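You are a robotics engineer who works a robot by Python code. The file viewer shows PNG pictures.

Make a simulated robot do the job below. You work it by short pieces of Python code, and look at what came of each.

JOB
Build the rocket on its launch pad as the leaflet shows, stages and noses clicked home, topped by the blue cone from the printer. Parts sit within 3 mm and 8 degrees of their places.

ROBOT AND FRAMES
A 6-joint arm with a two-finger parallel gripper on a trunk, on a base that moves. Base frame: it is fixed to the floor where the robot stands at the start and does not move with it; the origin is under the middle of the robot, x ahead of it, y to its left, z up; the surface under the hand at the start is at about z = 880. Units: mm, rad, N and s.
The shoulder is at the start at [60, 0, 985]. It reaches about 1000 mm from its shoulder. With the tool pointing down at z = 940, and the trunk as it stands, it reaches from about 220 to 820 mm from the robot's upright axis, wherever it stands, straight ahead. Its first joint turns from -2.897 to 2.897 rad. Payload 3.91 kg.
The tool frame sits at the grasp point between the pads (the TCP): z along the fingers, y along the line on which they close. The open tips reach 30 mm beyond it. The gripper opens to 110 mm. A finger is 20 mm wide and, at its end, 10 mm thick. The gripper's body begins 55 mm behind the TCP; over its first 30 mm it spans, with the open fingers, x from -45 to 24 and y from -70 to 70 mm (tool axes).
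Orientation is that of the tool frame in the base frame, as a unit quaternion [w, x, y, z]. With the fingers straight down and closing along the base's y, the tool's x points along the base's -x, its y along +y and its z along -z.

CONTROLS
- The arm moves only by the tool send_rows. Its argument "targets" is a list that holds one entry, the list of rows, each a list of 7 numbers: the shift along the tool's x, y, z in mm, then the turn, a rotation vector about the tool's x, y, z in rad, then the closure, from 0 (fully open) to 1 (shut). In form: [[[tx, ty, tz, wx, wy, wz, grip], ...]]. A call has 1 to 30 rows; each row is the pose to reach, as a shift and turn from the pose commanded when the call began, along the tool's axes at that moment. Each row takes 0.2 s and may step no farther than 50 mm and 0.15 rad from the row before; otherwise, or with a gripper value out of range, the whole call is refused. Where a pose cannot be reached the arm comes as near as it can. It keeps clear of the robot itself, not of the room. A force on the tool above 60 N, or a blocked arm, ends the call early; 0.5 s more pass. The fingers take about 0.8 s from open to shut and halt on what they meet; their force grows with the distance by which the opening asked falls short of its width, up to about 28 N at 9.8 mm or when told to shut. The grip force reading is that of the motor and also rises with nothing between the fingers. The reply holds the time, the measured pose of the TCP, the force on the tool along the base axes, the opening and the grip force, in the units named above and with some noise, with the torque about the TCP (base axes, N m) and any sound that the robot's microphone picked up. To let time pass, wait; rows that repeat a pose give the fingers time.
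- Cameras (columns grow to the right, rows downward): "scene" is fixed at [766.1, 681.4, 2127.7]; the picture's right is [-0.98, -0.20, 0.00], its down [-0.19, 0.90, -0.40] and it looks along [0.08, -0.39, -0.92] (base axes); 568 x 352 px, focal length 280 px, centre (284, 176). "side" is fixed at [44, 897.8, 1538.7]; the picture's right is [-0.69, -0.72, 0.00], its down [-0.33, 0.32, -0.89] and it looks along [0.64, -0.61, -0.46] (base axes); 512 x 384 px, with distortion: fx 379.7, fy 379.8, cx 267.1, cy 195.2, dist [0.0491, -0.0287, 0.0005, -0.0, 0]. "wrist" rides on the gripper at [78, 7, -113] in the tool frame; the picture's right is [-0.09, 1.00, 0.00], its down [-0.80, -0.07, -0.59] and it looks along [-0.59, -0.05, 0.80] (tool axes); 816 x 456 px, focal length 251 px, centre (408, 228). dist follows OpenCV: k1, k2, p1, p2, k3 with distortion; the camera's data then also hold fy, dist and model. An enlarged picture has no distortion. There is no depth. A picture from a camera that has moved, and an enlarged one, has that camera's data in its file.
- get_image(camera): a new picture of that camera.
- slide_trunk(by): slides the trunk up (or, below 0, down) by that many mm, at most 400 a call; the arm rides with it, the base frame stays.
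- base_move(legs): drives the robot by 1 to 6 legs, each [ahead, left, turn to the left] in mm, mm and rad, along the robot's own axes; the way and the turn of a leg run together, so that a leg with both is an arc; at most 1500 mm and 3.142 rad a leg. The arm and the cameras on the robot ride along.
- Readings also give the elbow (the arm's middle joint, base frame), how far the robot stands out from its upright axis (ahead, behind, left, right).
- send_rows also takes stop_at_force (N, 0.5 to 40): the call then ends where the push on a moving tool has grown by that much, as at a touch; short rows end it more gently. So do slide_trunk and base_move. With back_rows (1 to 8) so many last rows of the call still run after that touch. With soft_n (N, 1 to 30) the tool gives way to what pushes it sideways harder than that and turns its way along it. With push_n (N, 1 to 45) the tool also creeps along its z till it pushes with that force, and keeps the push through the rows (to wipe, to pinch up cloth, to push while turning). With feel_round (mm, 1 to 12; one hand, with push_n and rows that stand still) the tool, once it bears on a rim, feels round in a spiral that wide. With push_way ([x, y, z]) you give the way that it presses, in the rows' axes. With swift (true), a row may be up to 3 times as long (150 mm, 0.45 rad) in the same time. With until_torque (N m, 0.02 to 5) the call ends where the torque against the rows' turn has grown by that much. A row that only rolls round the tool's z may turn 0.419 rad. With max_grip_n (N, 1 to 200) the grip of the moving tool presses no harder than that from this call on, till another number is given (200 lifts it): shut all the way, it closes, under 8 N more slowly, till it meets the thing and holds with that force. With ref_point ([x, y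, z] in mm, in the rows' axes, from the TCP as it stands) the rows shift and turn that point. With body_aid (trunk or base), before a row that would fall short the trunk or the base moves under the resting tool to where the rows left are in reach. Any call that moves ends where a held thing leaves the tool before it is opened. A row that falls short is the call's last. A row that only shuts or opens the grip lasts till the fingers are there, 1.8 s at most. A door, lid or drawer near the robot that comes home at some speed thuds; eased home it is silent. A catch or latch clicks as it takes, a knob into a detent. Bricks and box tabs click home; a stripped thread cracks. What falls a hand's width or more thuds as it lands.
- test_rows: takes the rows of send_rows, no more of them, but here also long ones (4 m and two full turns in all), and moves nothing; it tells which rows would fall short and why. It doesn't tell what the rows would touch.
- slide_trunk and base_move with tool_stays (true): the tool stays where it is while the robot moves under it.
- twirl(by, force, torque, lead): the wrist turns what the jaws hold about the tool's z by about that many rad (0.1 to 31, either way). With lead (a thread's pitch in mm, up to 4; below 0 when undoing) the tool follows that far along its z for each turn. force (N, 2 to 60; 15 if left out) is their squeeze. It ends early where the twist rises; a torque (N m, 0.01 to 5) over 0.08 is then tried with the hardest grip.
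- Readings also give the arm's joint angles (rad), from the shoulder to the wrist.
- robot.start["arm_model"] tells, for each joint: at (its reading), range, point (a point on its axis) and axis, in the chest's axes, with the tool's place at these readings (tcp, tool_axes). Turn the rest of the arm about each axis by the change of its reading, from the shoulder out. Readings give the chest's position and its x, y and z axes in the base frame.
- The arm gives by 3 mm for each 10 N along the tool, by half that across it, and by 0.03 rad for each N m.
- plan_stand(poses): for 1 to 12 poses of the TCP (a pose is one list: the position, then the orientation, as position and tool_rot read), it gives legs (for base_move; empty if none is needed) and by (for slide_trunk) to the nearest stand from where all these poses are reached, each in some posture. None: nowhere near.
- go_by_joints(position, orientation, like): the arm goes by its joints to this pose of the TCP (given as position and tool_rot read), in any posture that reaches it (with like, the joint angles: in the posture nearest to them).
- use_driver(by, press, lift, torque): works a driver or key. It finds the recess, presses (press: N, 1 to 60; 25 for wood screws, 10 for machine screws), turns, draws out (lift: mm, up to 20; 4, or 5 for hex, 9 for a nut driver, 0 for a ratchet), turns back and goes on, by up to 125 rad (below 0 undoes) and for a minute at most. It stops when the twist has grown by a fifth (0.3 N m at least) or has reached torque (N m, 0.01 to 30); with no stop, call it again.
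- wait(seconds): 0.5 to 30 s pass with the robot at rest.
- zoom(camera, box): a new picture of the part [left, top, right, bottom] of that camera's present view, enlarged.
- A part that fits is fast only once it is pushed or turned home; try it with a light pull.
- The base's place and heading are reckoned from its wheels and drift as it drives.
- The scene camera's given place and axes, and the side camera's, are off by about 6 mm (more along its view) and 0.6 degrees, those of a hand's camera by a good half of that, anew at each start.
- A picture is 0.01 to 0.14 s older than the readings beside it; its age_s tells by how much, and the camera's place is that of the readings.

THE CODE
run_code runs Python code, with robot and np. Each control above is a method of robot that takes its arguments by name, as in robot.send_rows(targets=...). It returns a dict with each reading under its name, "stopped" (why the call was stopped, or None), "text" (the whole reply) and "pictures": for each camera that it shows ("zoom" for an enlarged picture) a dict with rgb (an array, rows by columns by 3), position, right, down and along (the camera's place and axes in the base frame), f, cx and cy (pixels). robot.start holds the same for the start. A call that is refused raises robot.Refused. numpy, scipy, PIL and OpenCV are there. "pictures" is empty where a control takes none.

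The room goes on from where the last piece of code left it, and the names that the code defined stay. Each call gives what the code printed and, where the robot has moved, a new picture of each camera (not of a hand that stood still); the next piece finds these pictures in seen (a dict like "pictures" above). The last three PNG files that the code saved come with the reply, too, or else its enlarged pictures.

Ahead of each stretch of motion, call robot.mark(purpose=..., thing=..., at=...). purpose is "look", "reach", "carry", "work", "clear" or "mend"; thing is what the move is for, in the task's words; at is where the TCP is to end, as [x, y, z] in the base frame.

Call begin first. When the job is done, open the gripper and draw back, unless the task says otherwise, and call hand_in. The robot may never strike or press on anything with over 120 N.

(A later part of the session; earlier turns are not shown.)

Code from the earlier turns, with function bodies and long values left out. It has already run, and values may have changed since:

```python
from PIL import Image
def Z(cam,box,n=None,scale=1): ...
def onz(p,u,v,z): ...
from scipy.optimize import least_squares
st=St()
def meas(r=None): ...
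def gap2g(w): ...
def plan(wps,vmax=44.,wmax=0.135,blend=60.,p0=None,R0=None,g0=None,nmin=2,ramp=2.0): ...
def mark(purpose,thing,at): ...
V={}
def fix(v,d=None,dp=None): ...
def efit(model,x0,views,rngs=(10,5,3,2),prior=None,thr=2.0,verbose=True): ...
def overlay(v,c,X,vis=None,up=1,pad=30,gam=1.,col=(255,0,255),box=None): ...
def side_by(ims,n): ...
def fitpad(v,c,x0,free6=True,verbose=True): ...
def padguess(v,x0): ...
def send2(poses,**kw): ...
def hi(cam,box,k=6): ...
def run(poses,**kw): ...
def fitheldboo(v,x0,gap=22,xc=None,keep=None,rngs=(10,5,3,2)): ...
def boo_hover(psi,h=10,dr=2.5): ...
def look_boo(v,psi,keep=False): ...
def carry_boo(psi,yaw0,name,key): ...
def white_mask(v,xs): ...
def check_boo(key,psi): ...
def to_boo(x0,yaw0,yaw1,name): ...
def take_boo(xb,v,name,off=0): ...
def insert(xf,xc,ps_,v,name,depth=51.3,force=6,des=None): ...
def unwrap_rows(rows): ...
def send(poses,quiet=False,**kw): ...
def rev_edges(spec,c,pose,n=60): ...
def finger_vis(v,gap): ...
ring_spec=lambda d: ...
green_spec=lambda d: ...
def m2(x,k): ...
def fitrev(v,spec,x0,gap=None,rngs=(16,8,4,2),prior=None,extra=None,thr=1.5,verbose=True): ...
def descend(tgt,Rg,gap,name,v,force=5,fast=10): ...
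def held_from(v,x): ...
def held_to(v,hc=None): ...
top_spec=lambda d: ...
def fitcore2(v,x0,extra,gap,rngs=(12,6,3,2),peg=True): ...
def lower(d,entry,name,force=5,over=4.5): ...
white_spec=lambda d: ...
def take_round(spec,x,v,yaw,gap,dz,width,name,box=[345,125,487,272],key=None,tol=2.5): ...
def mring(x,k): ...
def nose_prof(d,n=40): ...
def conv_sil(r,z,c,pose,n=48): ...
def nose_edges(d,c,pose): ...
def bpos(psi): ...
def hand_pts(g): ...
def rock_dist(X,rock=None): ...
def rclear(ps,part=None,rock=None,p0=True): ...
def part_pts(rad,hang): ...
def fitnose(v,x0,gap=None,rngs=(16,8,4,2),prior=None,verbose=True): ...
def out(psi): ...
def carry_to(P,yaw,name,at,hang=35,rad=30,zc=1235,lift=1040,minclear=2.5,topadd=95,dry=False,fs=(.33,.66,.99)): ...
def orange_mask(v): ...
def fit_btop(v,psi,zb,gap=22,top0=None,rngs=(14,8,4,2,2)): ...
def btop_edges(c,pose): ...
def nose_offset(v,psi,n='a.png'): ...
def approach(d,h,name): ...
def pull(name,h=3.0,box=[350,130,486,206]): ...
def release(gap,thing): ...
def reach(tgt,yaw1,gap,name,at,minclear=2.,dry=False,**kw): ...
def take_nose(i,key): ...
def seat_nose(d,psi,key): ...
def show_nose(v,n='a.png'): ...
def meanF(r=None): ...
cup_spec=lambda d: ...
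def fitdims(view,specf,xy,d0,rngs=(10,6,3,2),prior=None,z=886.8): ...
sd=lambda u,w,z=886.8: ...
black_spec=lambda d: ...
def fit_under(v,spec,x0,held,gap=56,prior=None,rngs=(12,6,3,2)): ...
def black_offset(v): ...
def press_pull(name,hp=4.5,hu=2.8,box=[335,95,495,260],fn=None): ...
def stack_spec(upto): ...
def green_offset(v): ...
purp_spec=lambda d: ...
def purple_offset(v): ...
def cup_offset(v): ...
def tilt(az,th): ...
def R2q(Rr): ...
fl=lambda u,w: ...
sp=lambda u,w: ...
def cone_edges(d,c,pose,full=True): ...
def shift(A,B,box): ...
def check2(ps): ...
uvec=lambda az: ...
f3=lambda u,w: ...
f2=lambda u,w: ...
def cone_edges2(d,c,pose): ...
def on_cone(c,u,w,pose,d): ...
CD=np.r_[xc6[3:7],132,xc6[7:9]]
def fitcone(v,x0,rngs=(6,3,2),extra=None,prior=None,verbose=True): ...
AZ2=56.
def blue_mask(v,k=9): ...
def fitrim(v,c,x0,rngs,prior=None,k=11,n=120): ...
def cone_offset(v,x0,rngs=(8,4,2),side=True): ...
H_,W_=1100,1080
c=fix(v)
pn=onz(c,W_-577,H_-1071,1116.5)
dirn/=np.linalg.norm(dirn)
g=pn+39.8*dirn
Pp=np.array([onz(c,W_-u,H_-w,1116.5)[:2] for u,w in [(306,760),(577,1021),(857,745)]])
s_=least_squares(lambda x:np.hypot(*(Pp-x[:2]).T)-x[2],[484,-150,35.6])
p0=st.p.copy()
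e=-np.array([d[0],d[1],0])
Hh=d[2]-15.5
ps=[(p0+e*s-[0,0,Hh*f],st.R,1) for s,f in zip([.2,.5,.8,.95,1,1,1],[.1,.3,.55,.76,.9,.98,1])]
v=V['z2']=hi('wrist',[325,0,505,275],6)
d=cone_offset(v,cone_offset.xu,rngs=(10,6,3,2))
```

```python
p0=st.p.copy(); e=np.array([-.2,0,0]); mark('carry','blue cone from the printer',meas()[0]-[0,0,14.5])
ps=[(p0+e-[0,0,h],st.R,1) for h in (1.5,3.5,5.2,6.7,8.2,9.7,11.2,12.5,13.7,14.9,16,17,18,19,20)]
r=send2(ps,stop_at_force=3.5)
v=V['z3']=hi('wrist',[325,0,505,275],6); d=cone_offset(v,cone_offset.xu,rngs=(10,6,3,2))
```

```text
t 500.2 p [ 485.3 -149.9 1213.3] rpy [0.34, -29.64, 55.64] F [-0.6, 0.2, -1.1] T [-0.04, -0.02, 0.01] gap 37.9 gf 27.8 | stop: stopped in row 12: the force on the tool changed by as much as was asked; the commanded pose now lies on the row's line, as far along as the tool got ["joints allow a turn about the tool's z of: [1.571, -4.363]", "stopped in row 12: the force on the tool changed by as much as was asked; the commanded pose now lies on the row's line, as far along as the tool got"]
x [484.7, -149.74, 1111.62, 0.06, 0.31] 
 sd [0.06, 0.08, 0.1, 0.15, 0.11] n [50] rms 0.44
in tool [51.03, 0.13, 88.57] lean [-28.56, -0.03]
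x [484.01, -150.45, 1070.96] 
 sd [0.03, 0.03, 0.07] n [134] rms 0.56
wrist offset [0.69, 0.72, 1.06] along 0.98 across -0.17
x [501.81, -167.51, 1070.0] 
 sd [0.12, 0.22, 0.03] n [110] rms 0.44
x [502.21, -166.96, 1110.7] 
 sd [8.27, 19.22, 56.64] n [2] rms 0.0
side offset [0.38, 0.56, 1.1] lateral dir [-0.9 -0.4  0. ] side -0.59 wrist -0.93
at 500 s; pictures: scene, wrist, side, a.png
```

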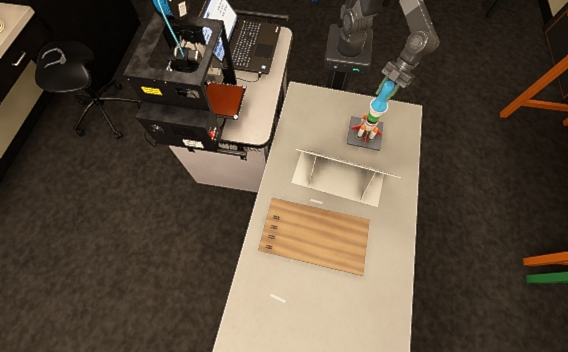

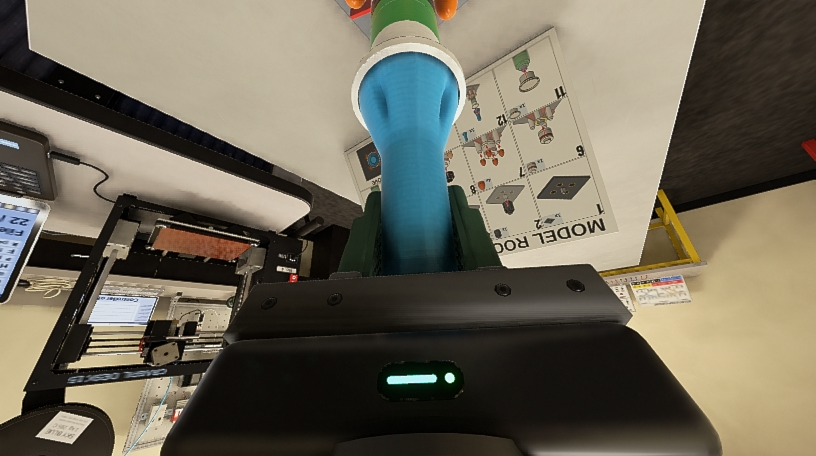

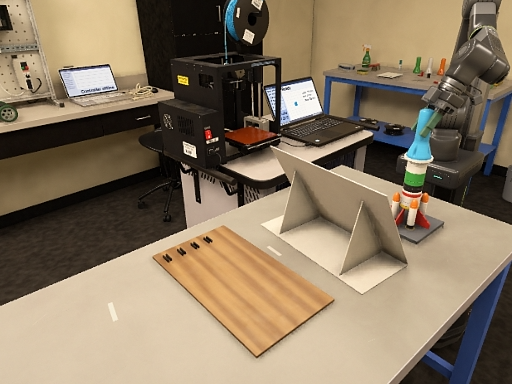

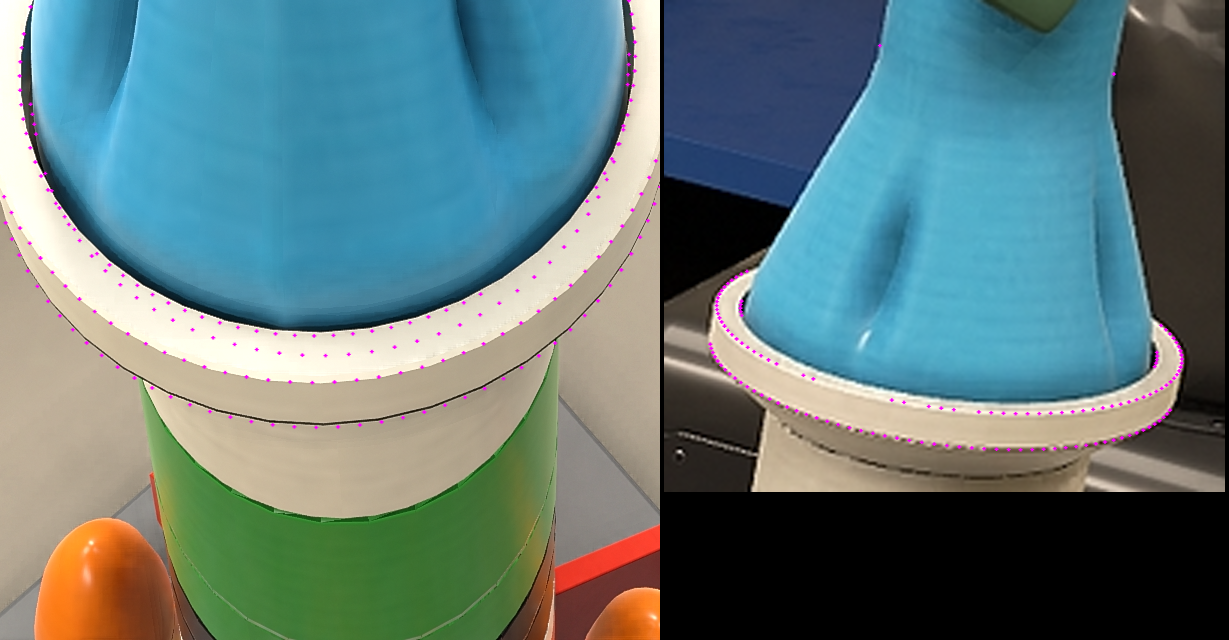

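```python
p0=st.p.copy(); mark('work','blue cone from the printer',meas()[0])
r=send([(p0-[0,0,h],st.R,1) for h in (1.5,3,4.2,4.2,4.2)])
v=V['z4']=hi('wrist',[325,0,505,275],6); d=cone_offset(v,cone_offset.xu,rngs=(6,3,2),side=False)
side_by([V['z3']['rgb'][130:640,140:860][::-1,::-1],v['rgb'][130:640,140:860][::-1,::-1]],'a.png')
```

```text
t 501.3 p [ 484.3 -150.8 1212.5] rpy [0.38, -29.82, 55.68] F [-0.6, 0.4, 9.6] T [-0.05, -0.02, 0.02] gap 37.9 gf 27.9 | stop: None ['mean force: [-0.06, 0.2, 8.31]', "joints allow a turn about the tool's z of: [1.571, -4.363]"]
x [483.43, -151.52, 1111.89, 0.15, 0.22] 
 sd [0.07, 0.09, 0.1, 0.15, 0.12] n [46] rms 0.46
in tool [51.06, 0.13, 88.53] lean [-28.63, -0.03]
x [483.66, -151.88, 1071.2] 
 sd [0.03, 0.04, 0.07] n [128] rms 0.6
wrist offset [-0.23, 0.36, 1.08] along 0.17 across 0.39
at 501 s; pictures: scene, wrist, side, a.png
```

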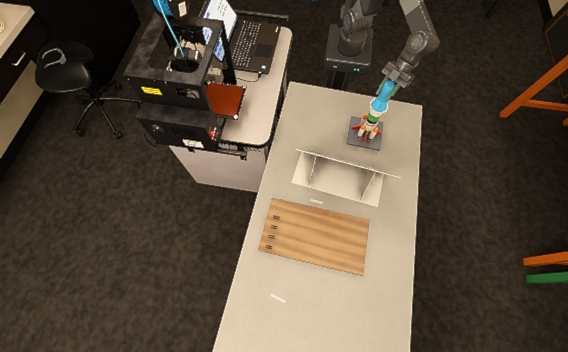

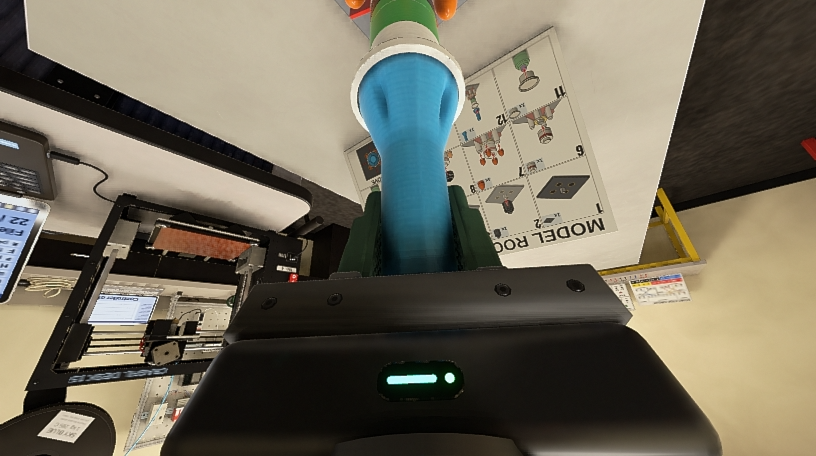

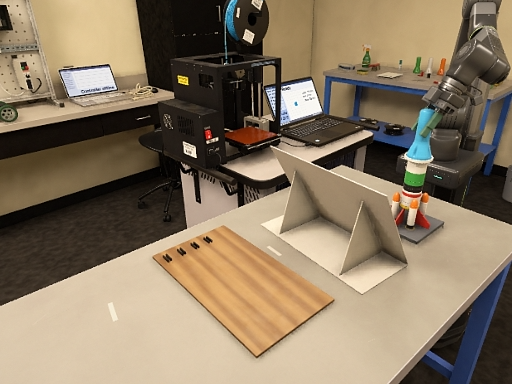

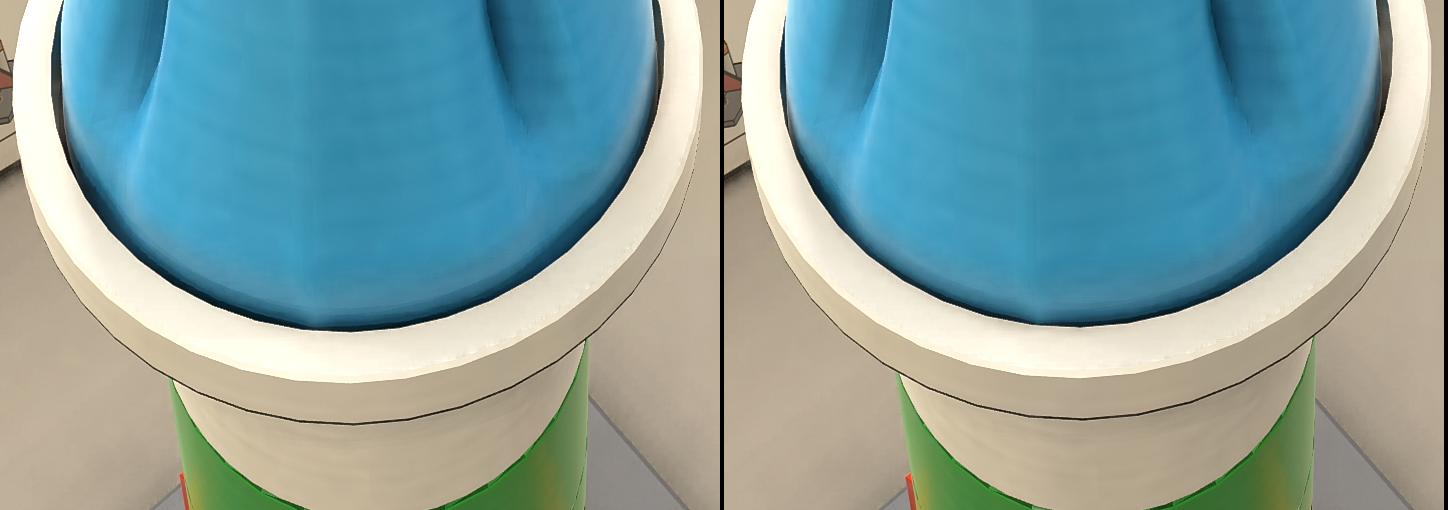

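```python
pe=p0-[0,0,1.0]; end=pe-135*uvec(AZ2)+[0,0,55]; mark('clear','blue cone from the printer',end)
r=send([(p0-[0,0,2.2],st.R,1),(pe,st.R,1),(pe,st.R,gap2g(72))]); assert r['finger_gap']>68
ps=plan([(pe-55*uvec(AZ2)+[0,0,14],st.R,st.g),(end,st.R,st.g)],vmax=26,blend=40,ramp=2.5); o=check2(ps); assert o[:,0].max()<1
r=run(ps)
v=V['end']=hi('wrist',[335,0,495,275],6); Image.fromarray(v['rgb'][::-1,::-1]).resize((720,1238),Image.LANCZOS).save('a.png')
s=V['endS']=Z('side',[360,90,480,250],'b.png',2.5); Z('scene',[335,75,405,155],'c.png',2.5)
```

```text
t 502.4 p [ 484.  -150.2 1212.4] rpy [0.1, -29.82, 55.76] F [-0.5, -0.1, 0.2] T [0.01, 0.04, 0.02] gap 71.8 gf 0.0 | stop: None ["joints allow a turn about the tool's z of: [1.571, -4.363]"]
rows 9 ikerr 0.0 maxdq 0.04 qmin [-0.82, 0.31, 0.0, 1.45, -0.55, 1.09, 1.4] qmax [-0.54, 0.46, 0.0, 1.5, -0.54, 1.32, 1.59]
t 505.4 p [ 408.3 -261.4 1267.2] rpy [0.21, -29.87, 55.73] F [-0.6, 0.1, 0.3] T [-0.03, 0.0, 0.03] gap 71.8 gf 0.1 | stop: None ["joints allow a turn about the tool's z of: [1.396, -4.538]"]
at 505 s; pictures: scene, wrist, side, a.png, b.png, c.png
```

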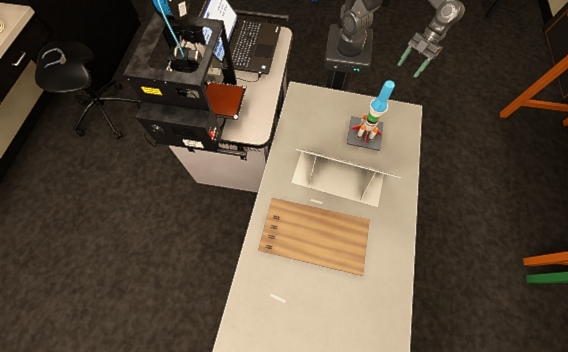

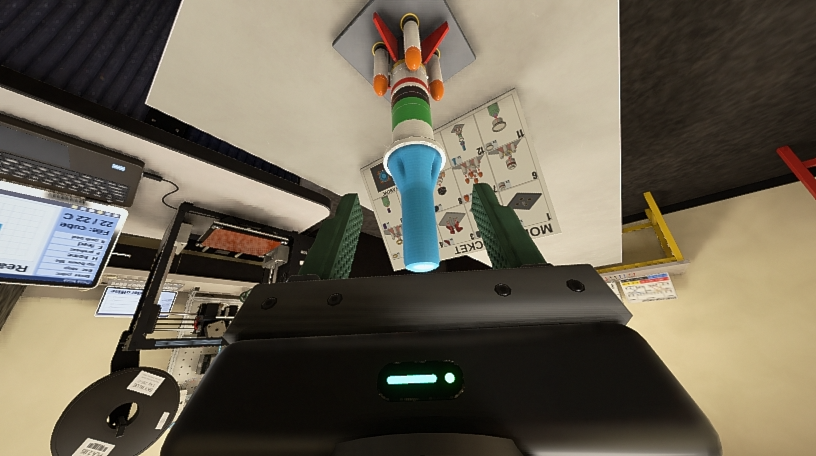

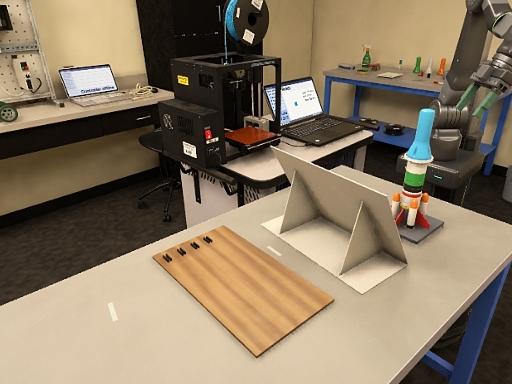

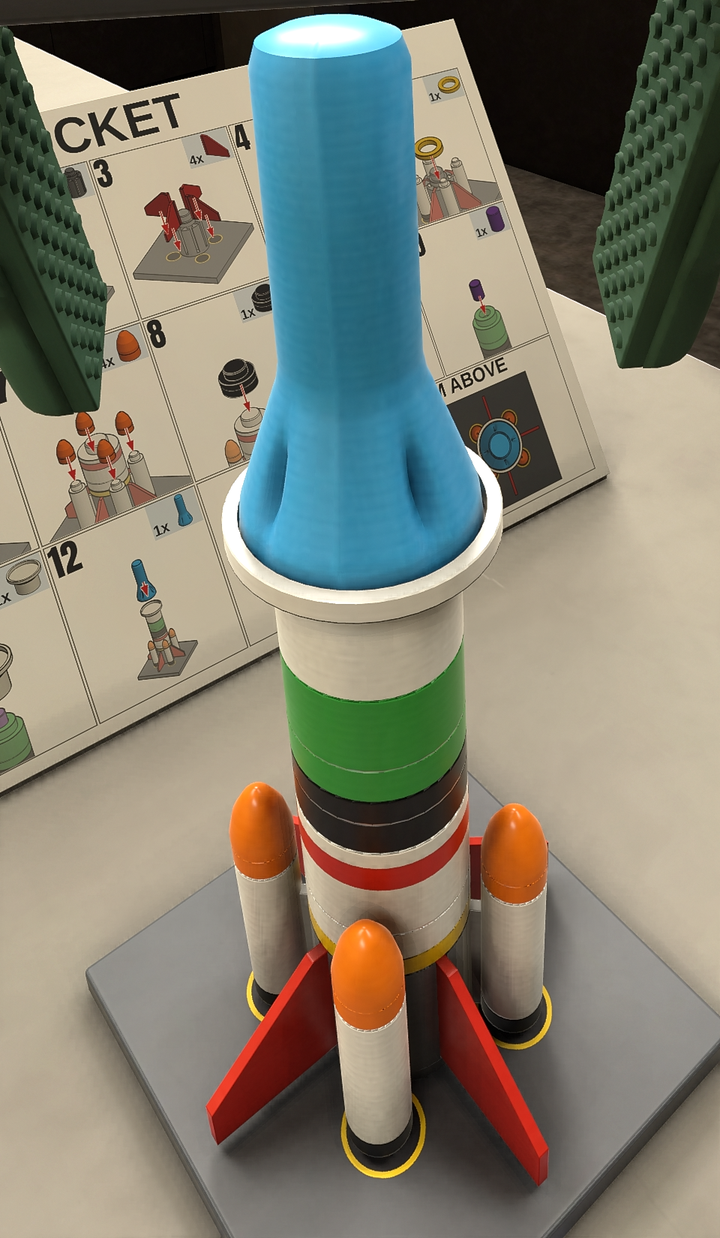

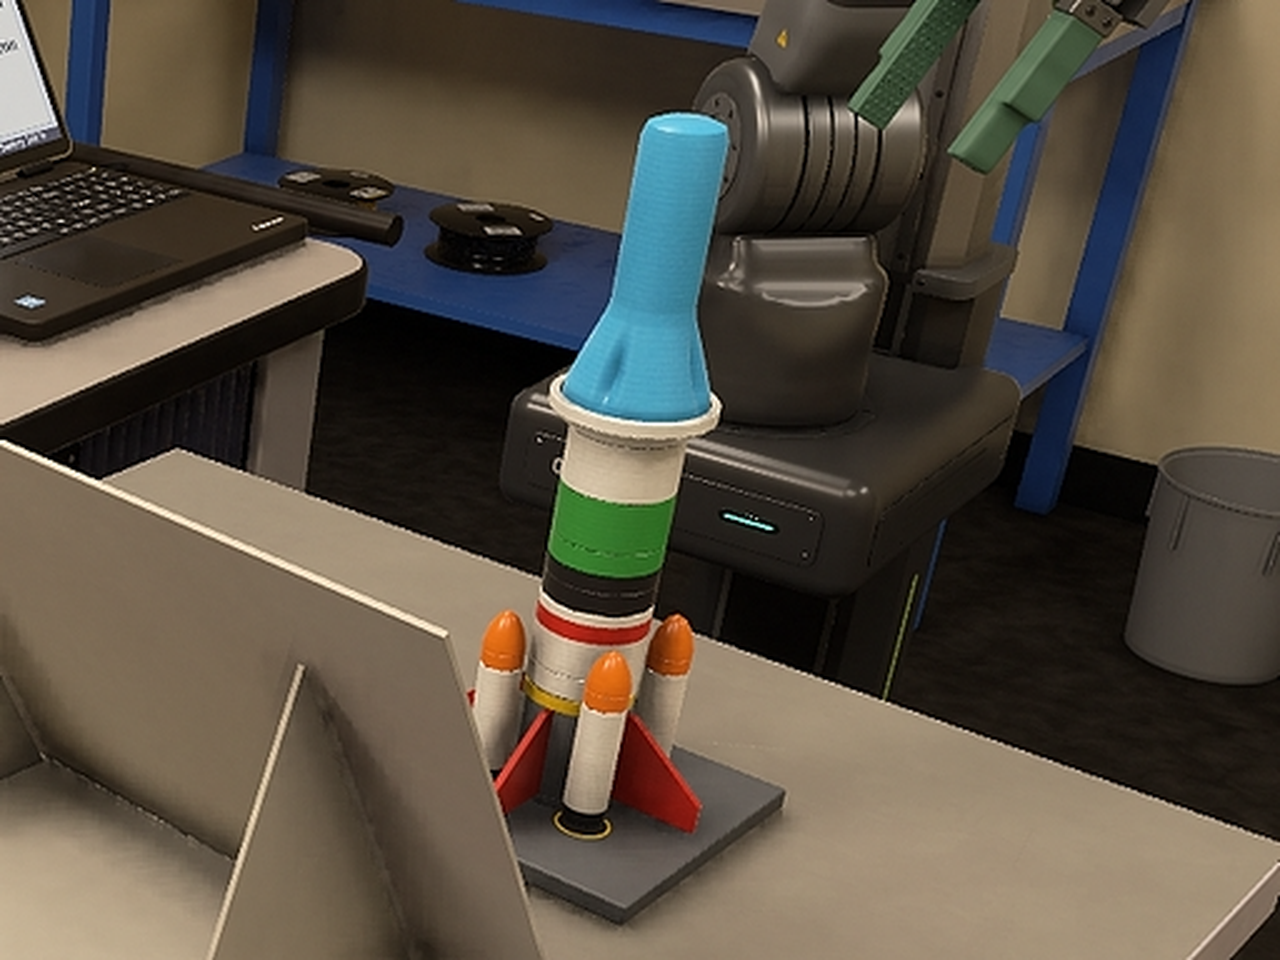

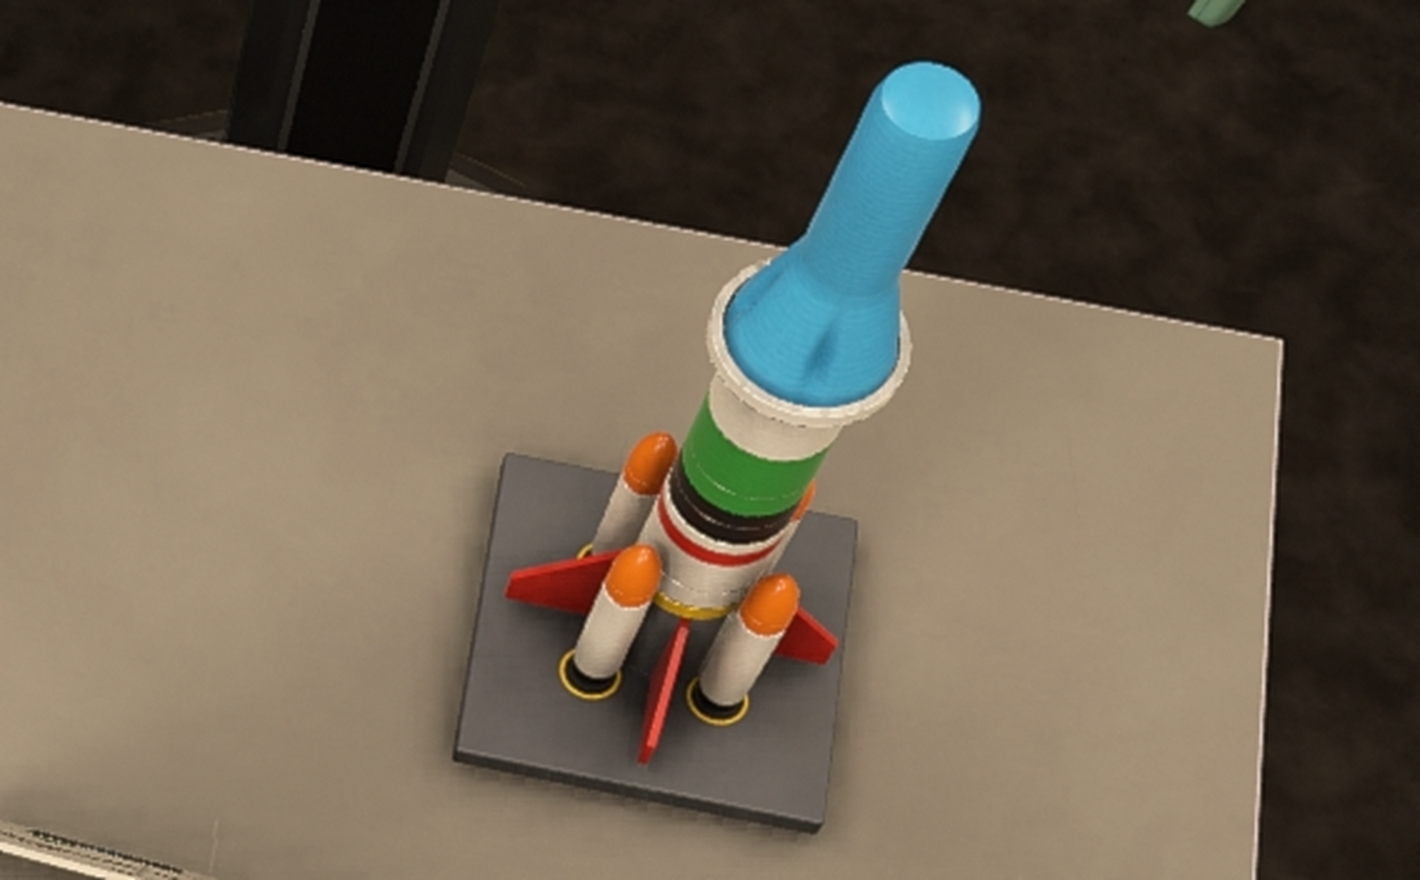

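```python
v=V['end']; c=fix(v)
xp=fitpad(v,c,padguess(v,np.array([484.,-151.5,893.5,-0.1])))
xu=fitrim(v,c,np.r_[xp[:2],xp[2]+177.3],(8,4,2),prior=lambda x:np.array([(x[2]-xp[2]-177.3)*1.]),k=7); Xr=fitrim.X
def m(x,k):
    X,T,vis=cone_edges2(CD,c,[*x[:3],0,*x[3:5]]); return c,X,T,vis&(X[:,2]>x[2]+9)
xk=efit(m,np.r_[xu+[0,0,40.6],0,0],[v],rngs=(8,4,2),thr=1.,prior=lambda x:np.r_[(x[2]-xu[2]-40.6)*2,x[3:5]*.5])
print('cup - pad',np.round(xu-xp[:3],1),'cone - pad',np.round(xk[:3]-xp[:3],1),'cone lean',np.round(xk[3:5],2))
H_,W_=v['rgb'].shape[:2]; k_=W_/720
print('seam azimuth - 45 vs pad yaw',on_cone(c,W_-340*k_,H_-545*k_,xk[:3],CD),xp[3])
o=m(xk,0); Image.fromarray(overlay(v,c,np.vstack([Xr,o[1][o[3]]]))[::-1,::-1]).save('a.png')
```

```text
pad [484.32, -150.96, 892.82, -0.34] sd [0.07, 0.1, 0.23, 0.03] n [ 0 11 32 18] rms 0.22
x [483.52, -151.65, 1070.47] 
 sd [0.11, 0.15, 0.17] n [154] rms 0.61
x [484.41, -149.66, 1110.68, -0.11, 0.04] 
 sd [0.29, 0.39, 0.17, 0.14, 0.11] n [69] rms 0.32
cup - pad [ -0.8  -0.7 177.6] cone - pad [  0.1   1.3 217.9] cone lean [-0.1  0. ]
seam azimuth - 45 vs pad yaw (np.float64(224.2), np.float64(16.4)) -0.34406906240506574
at 505 s; pictures: a.png
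```

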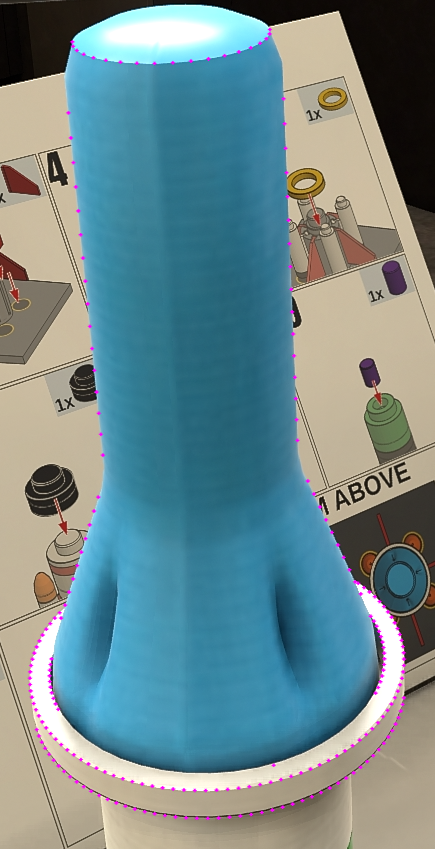

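Request:
hand_in()

```text
Handed in.
```

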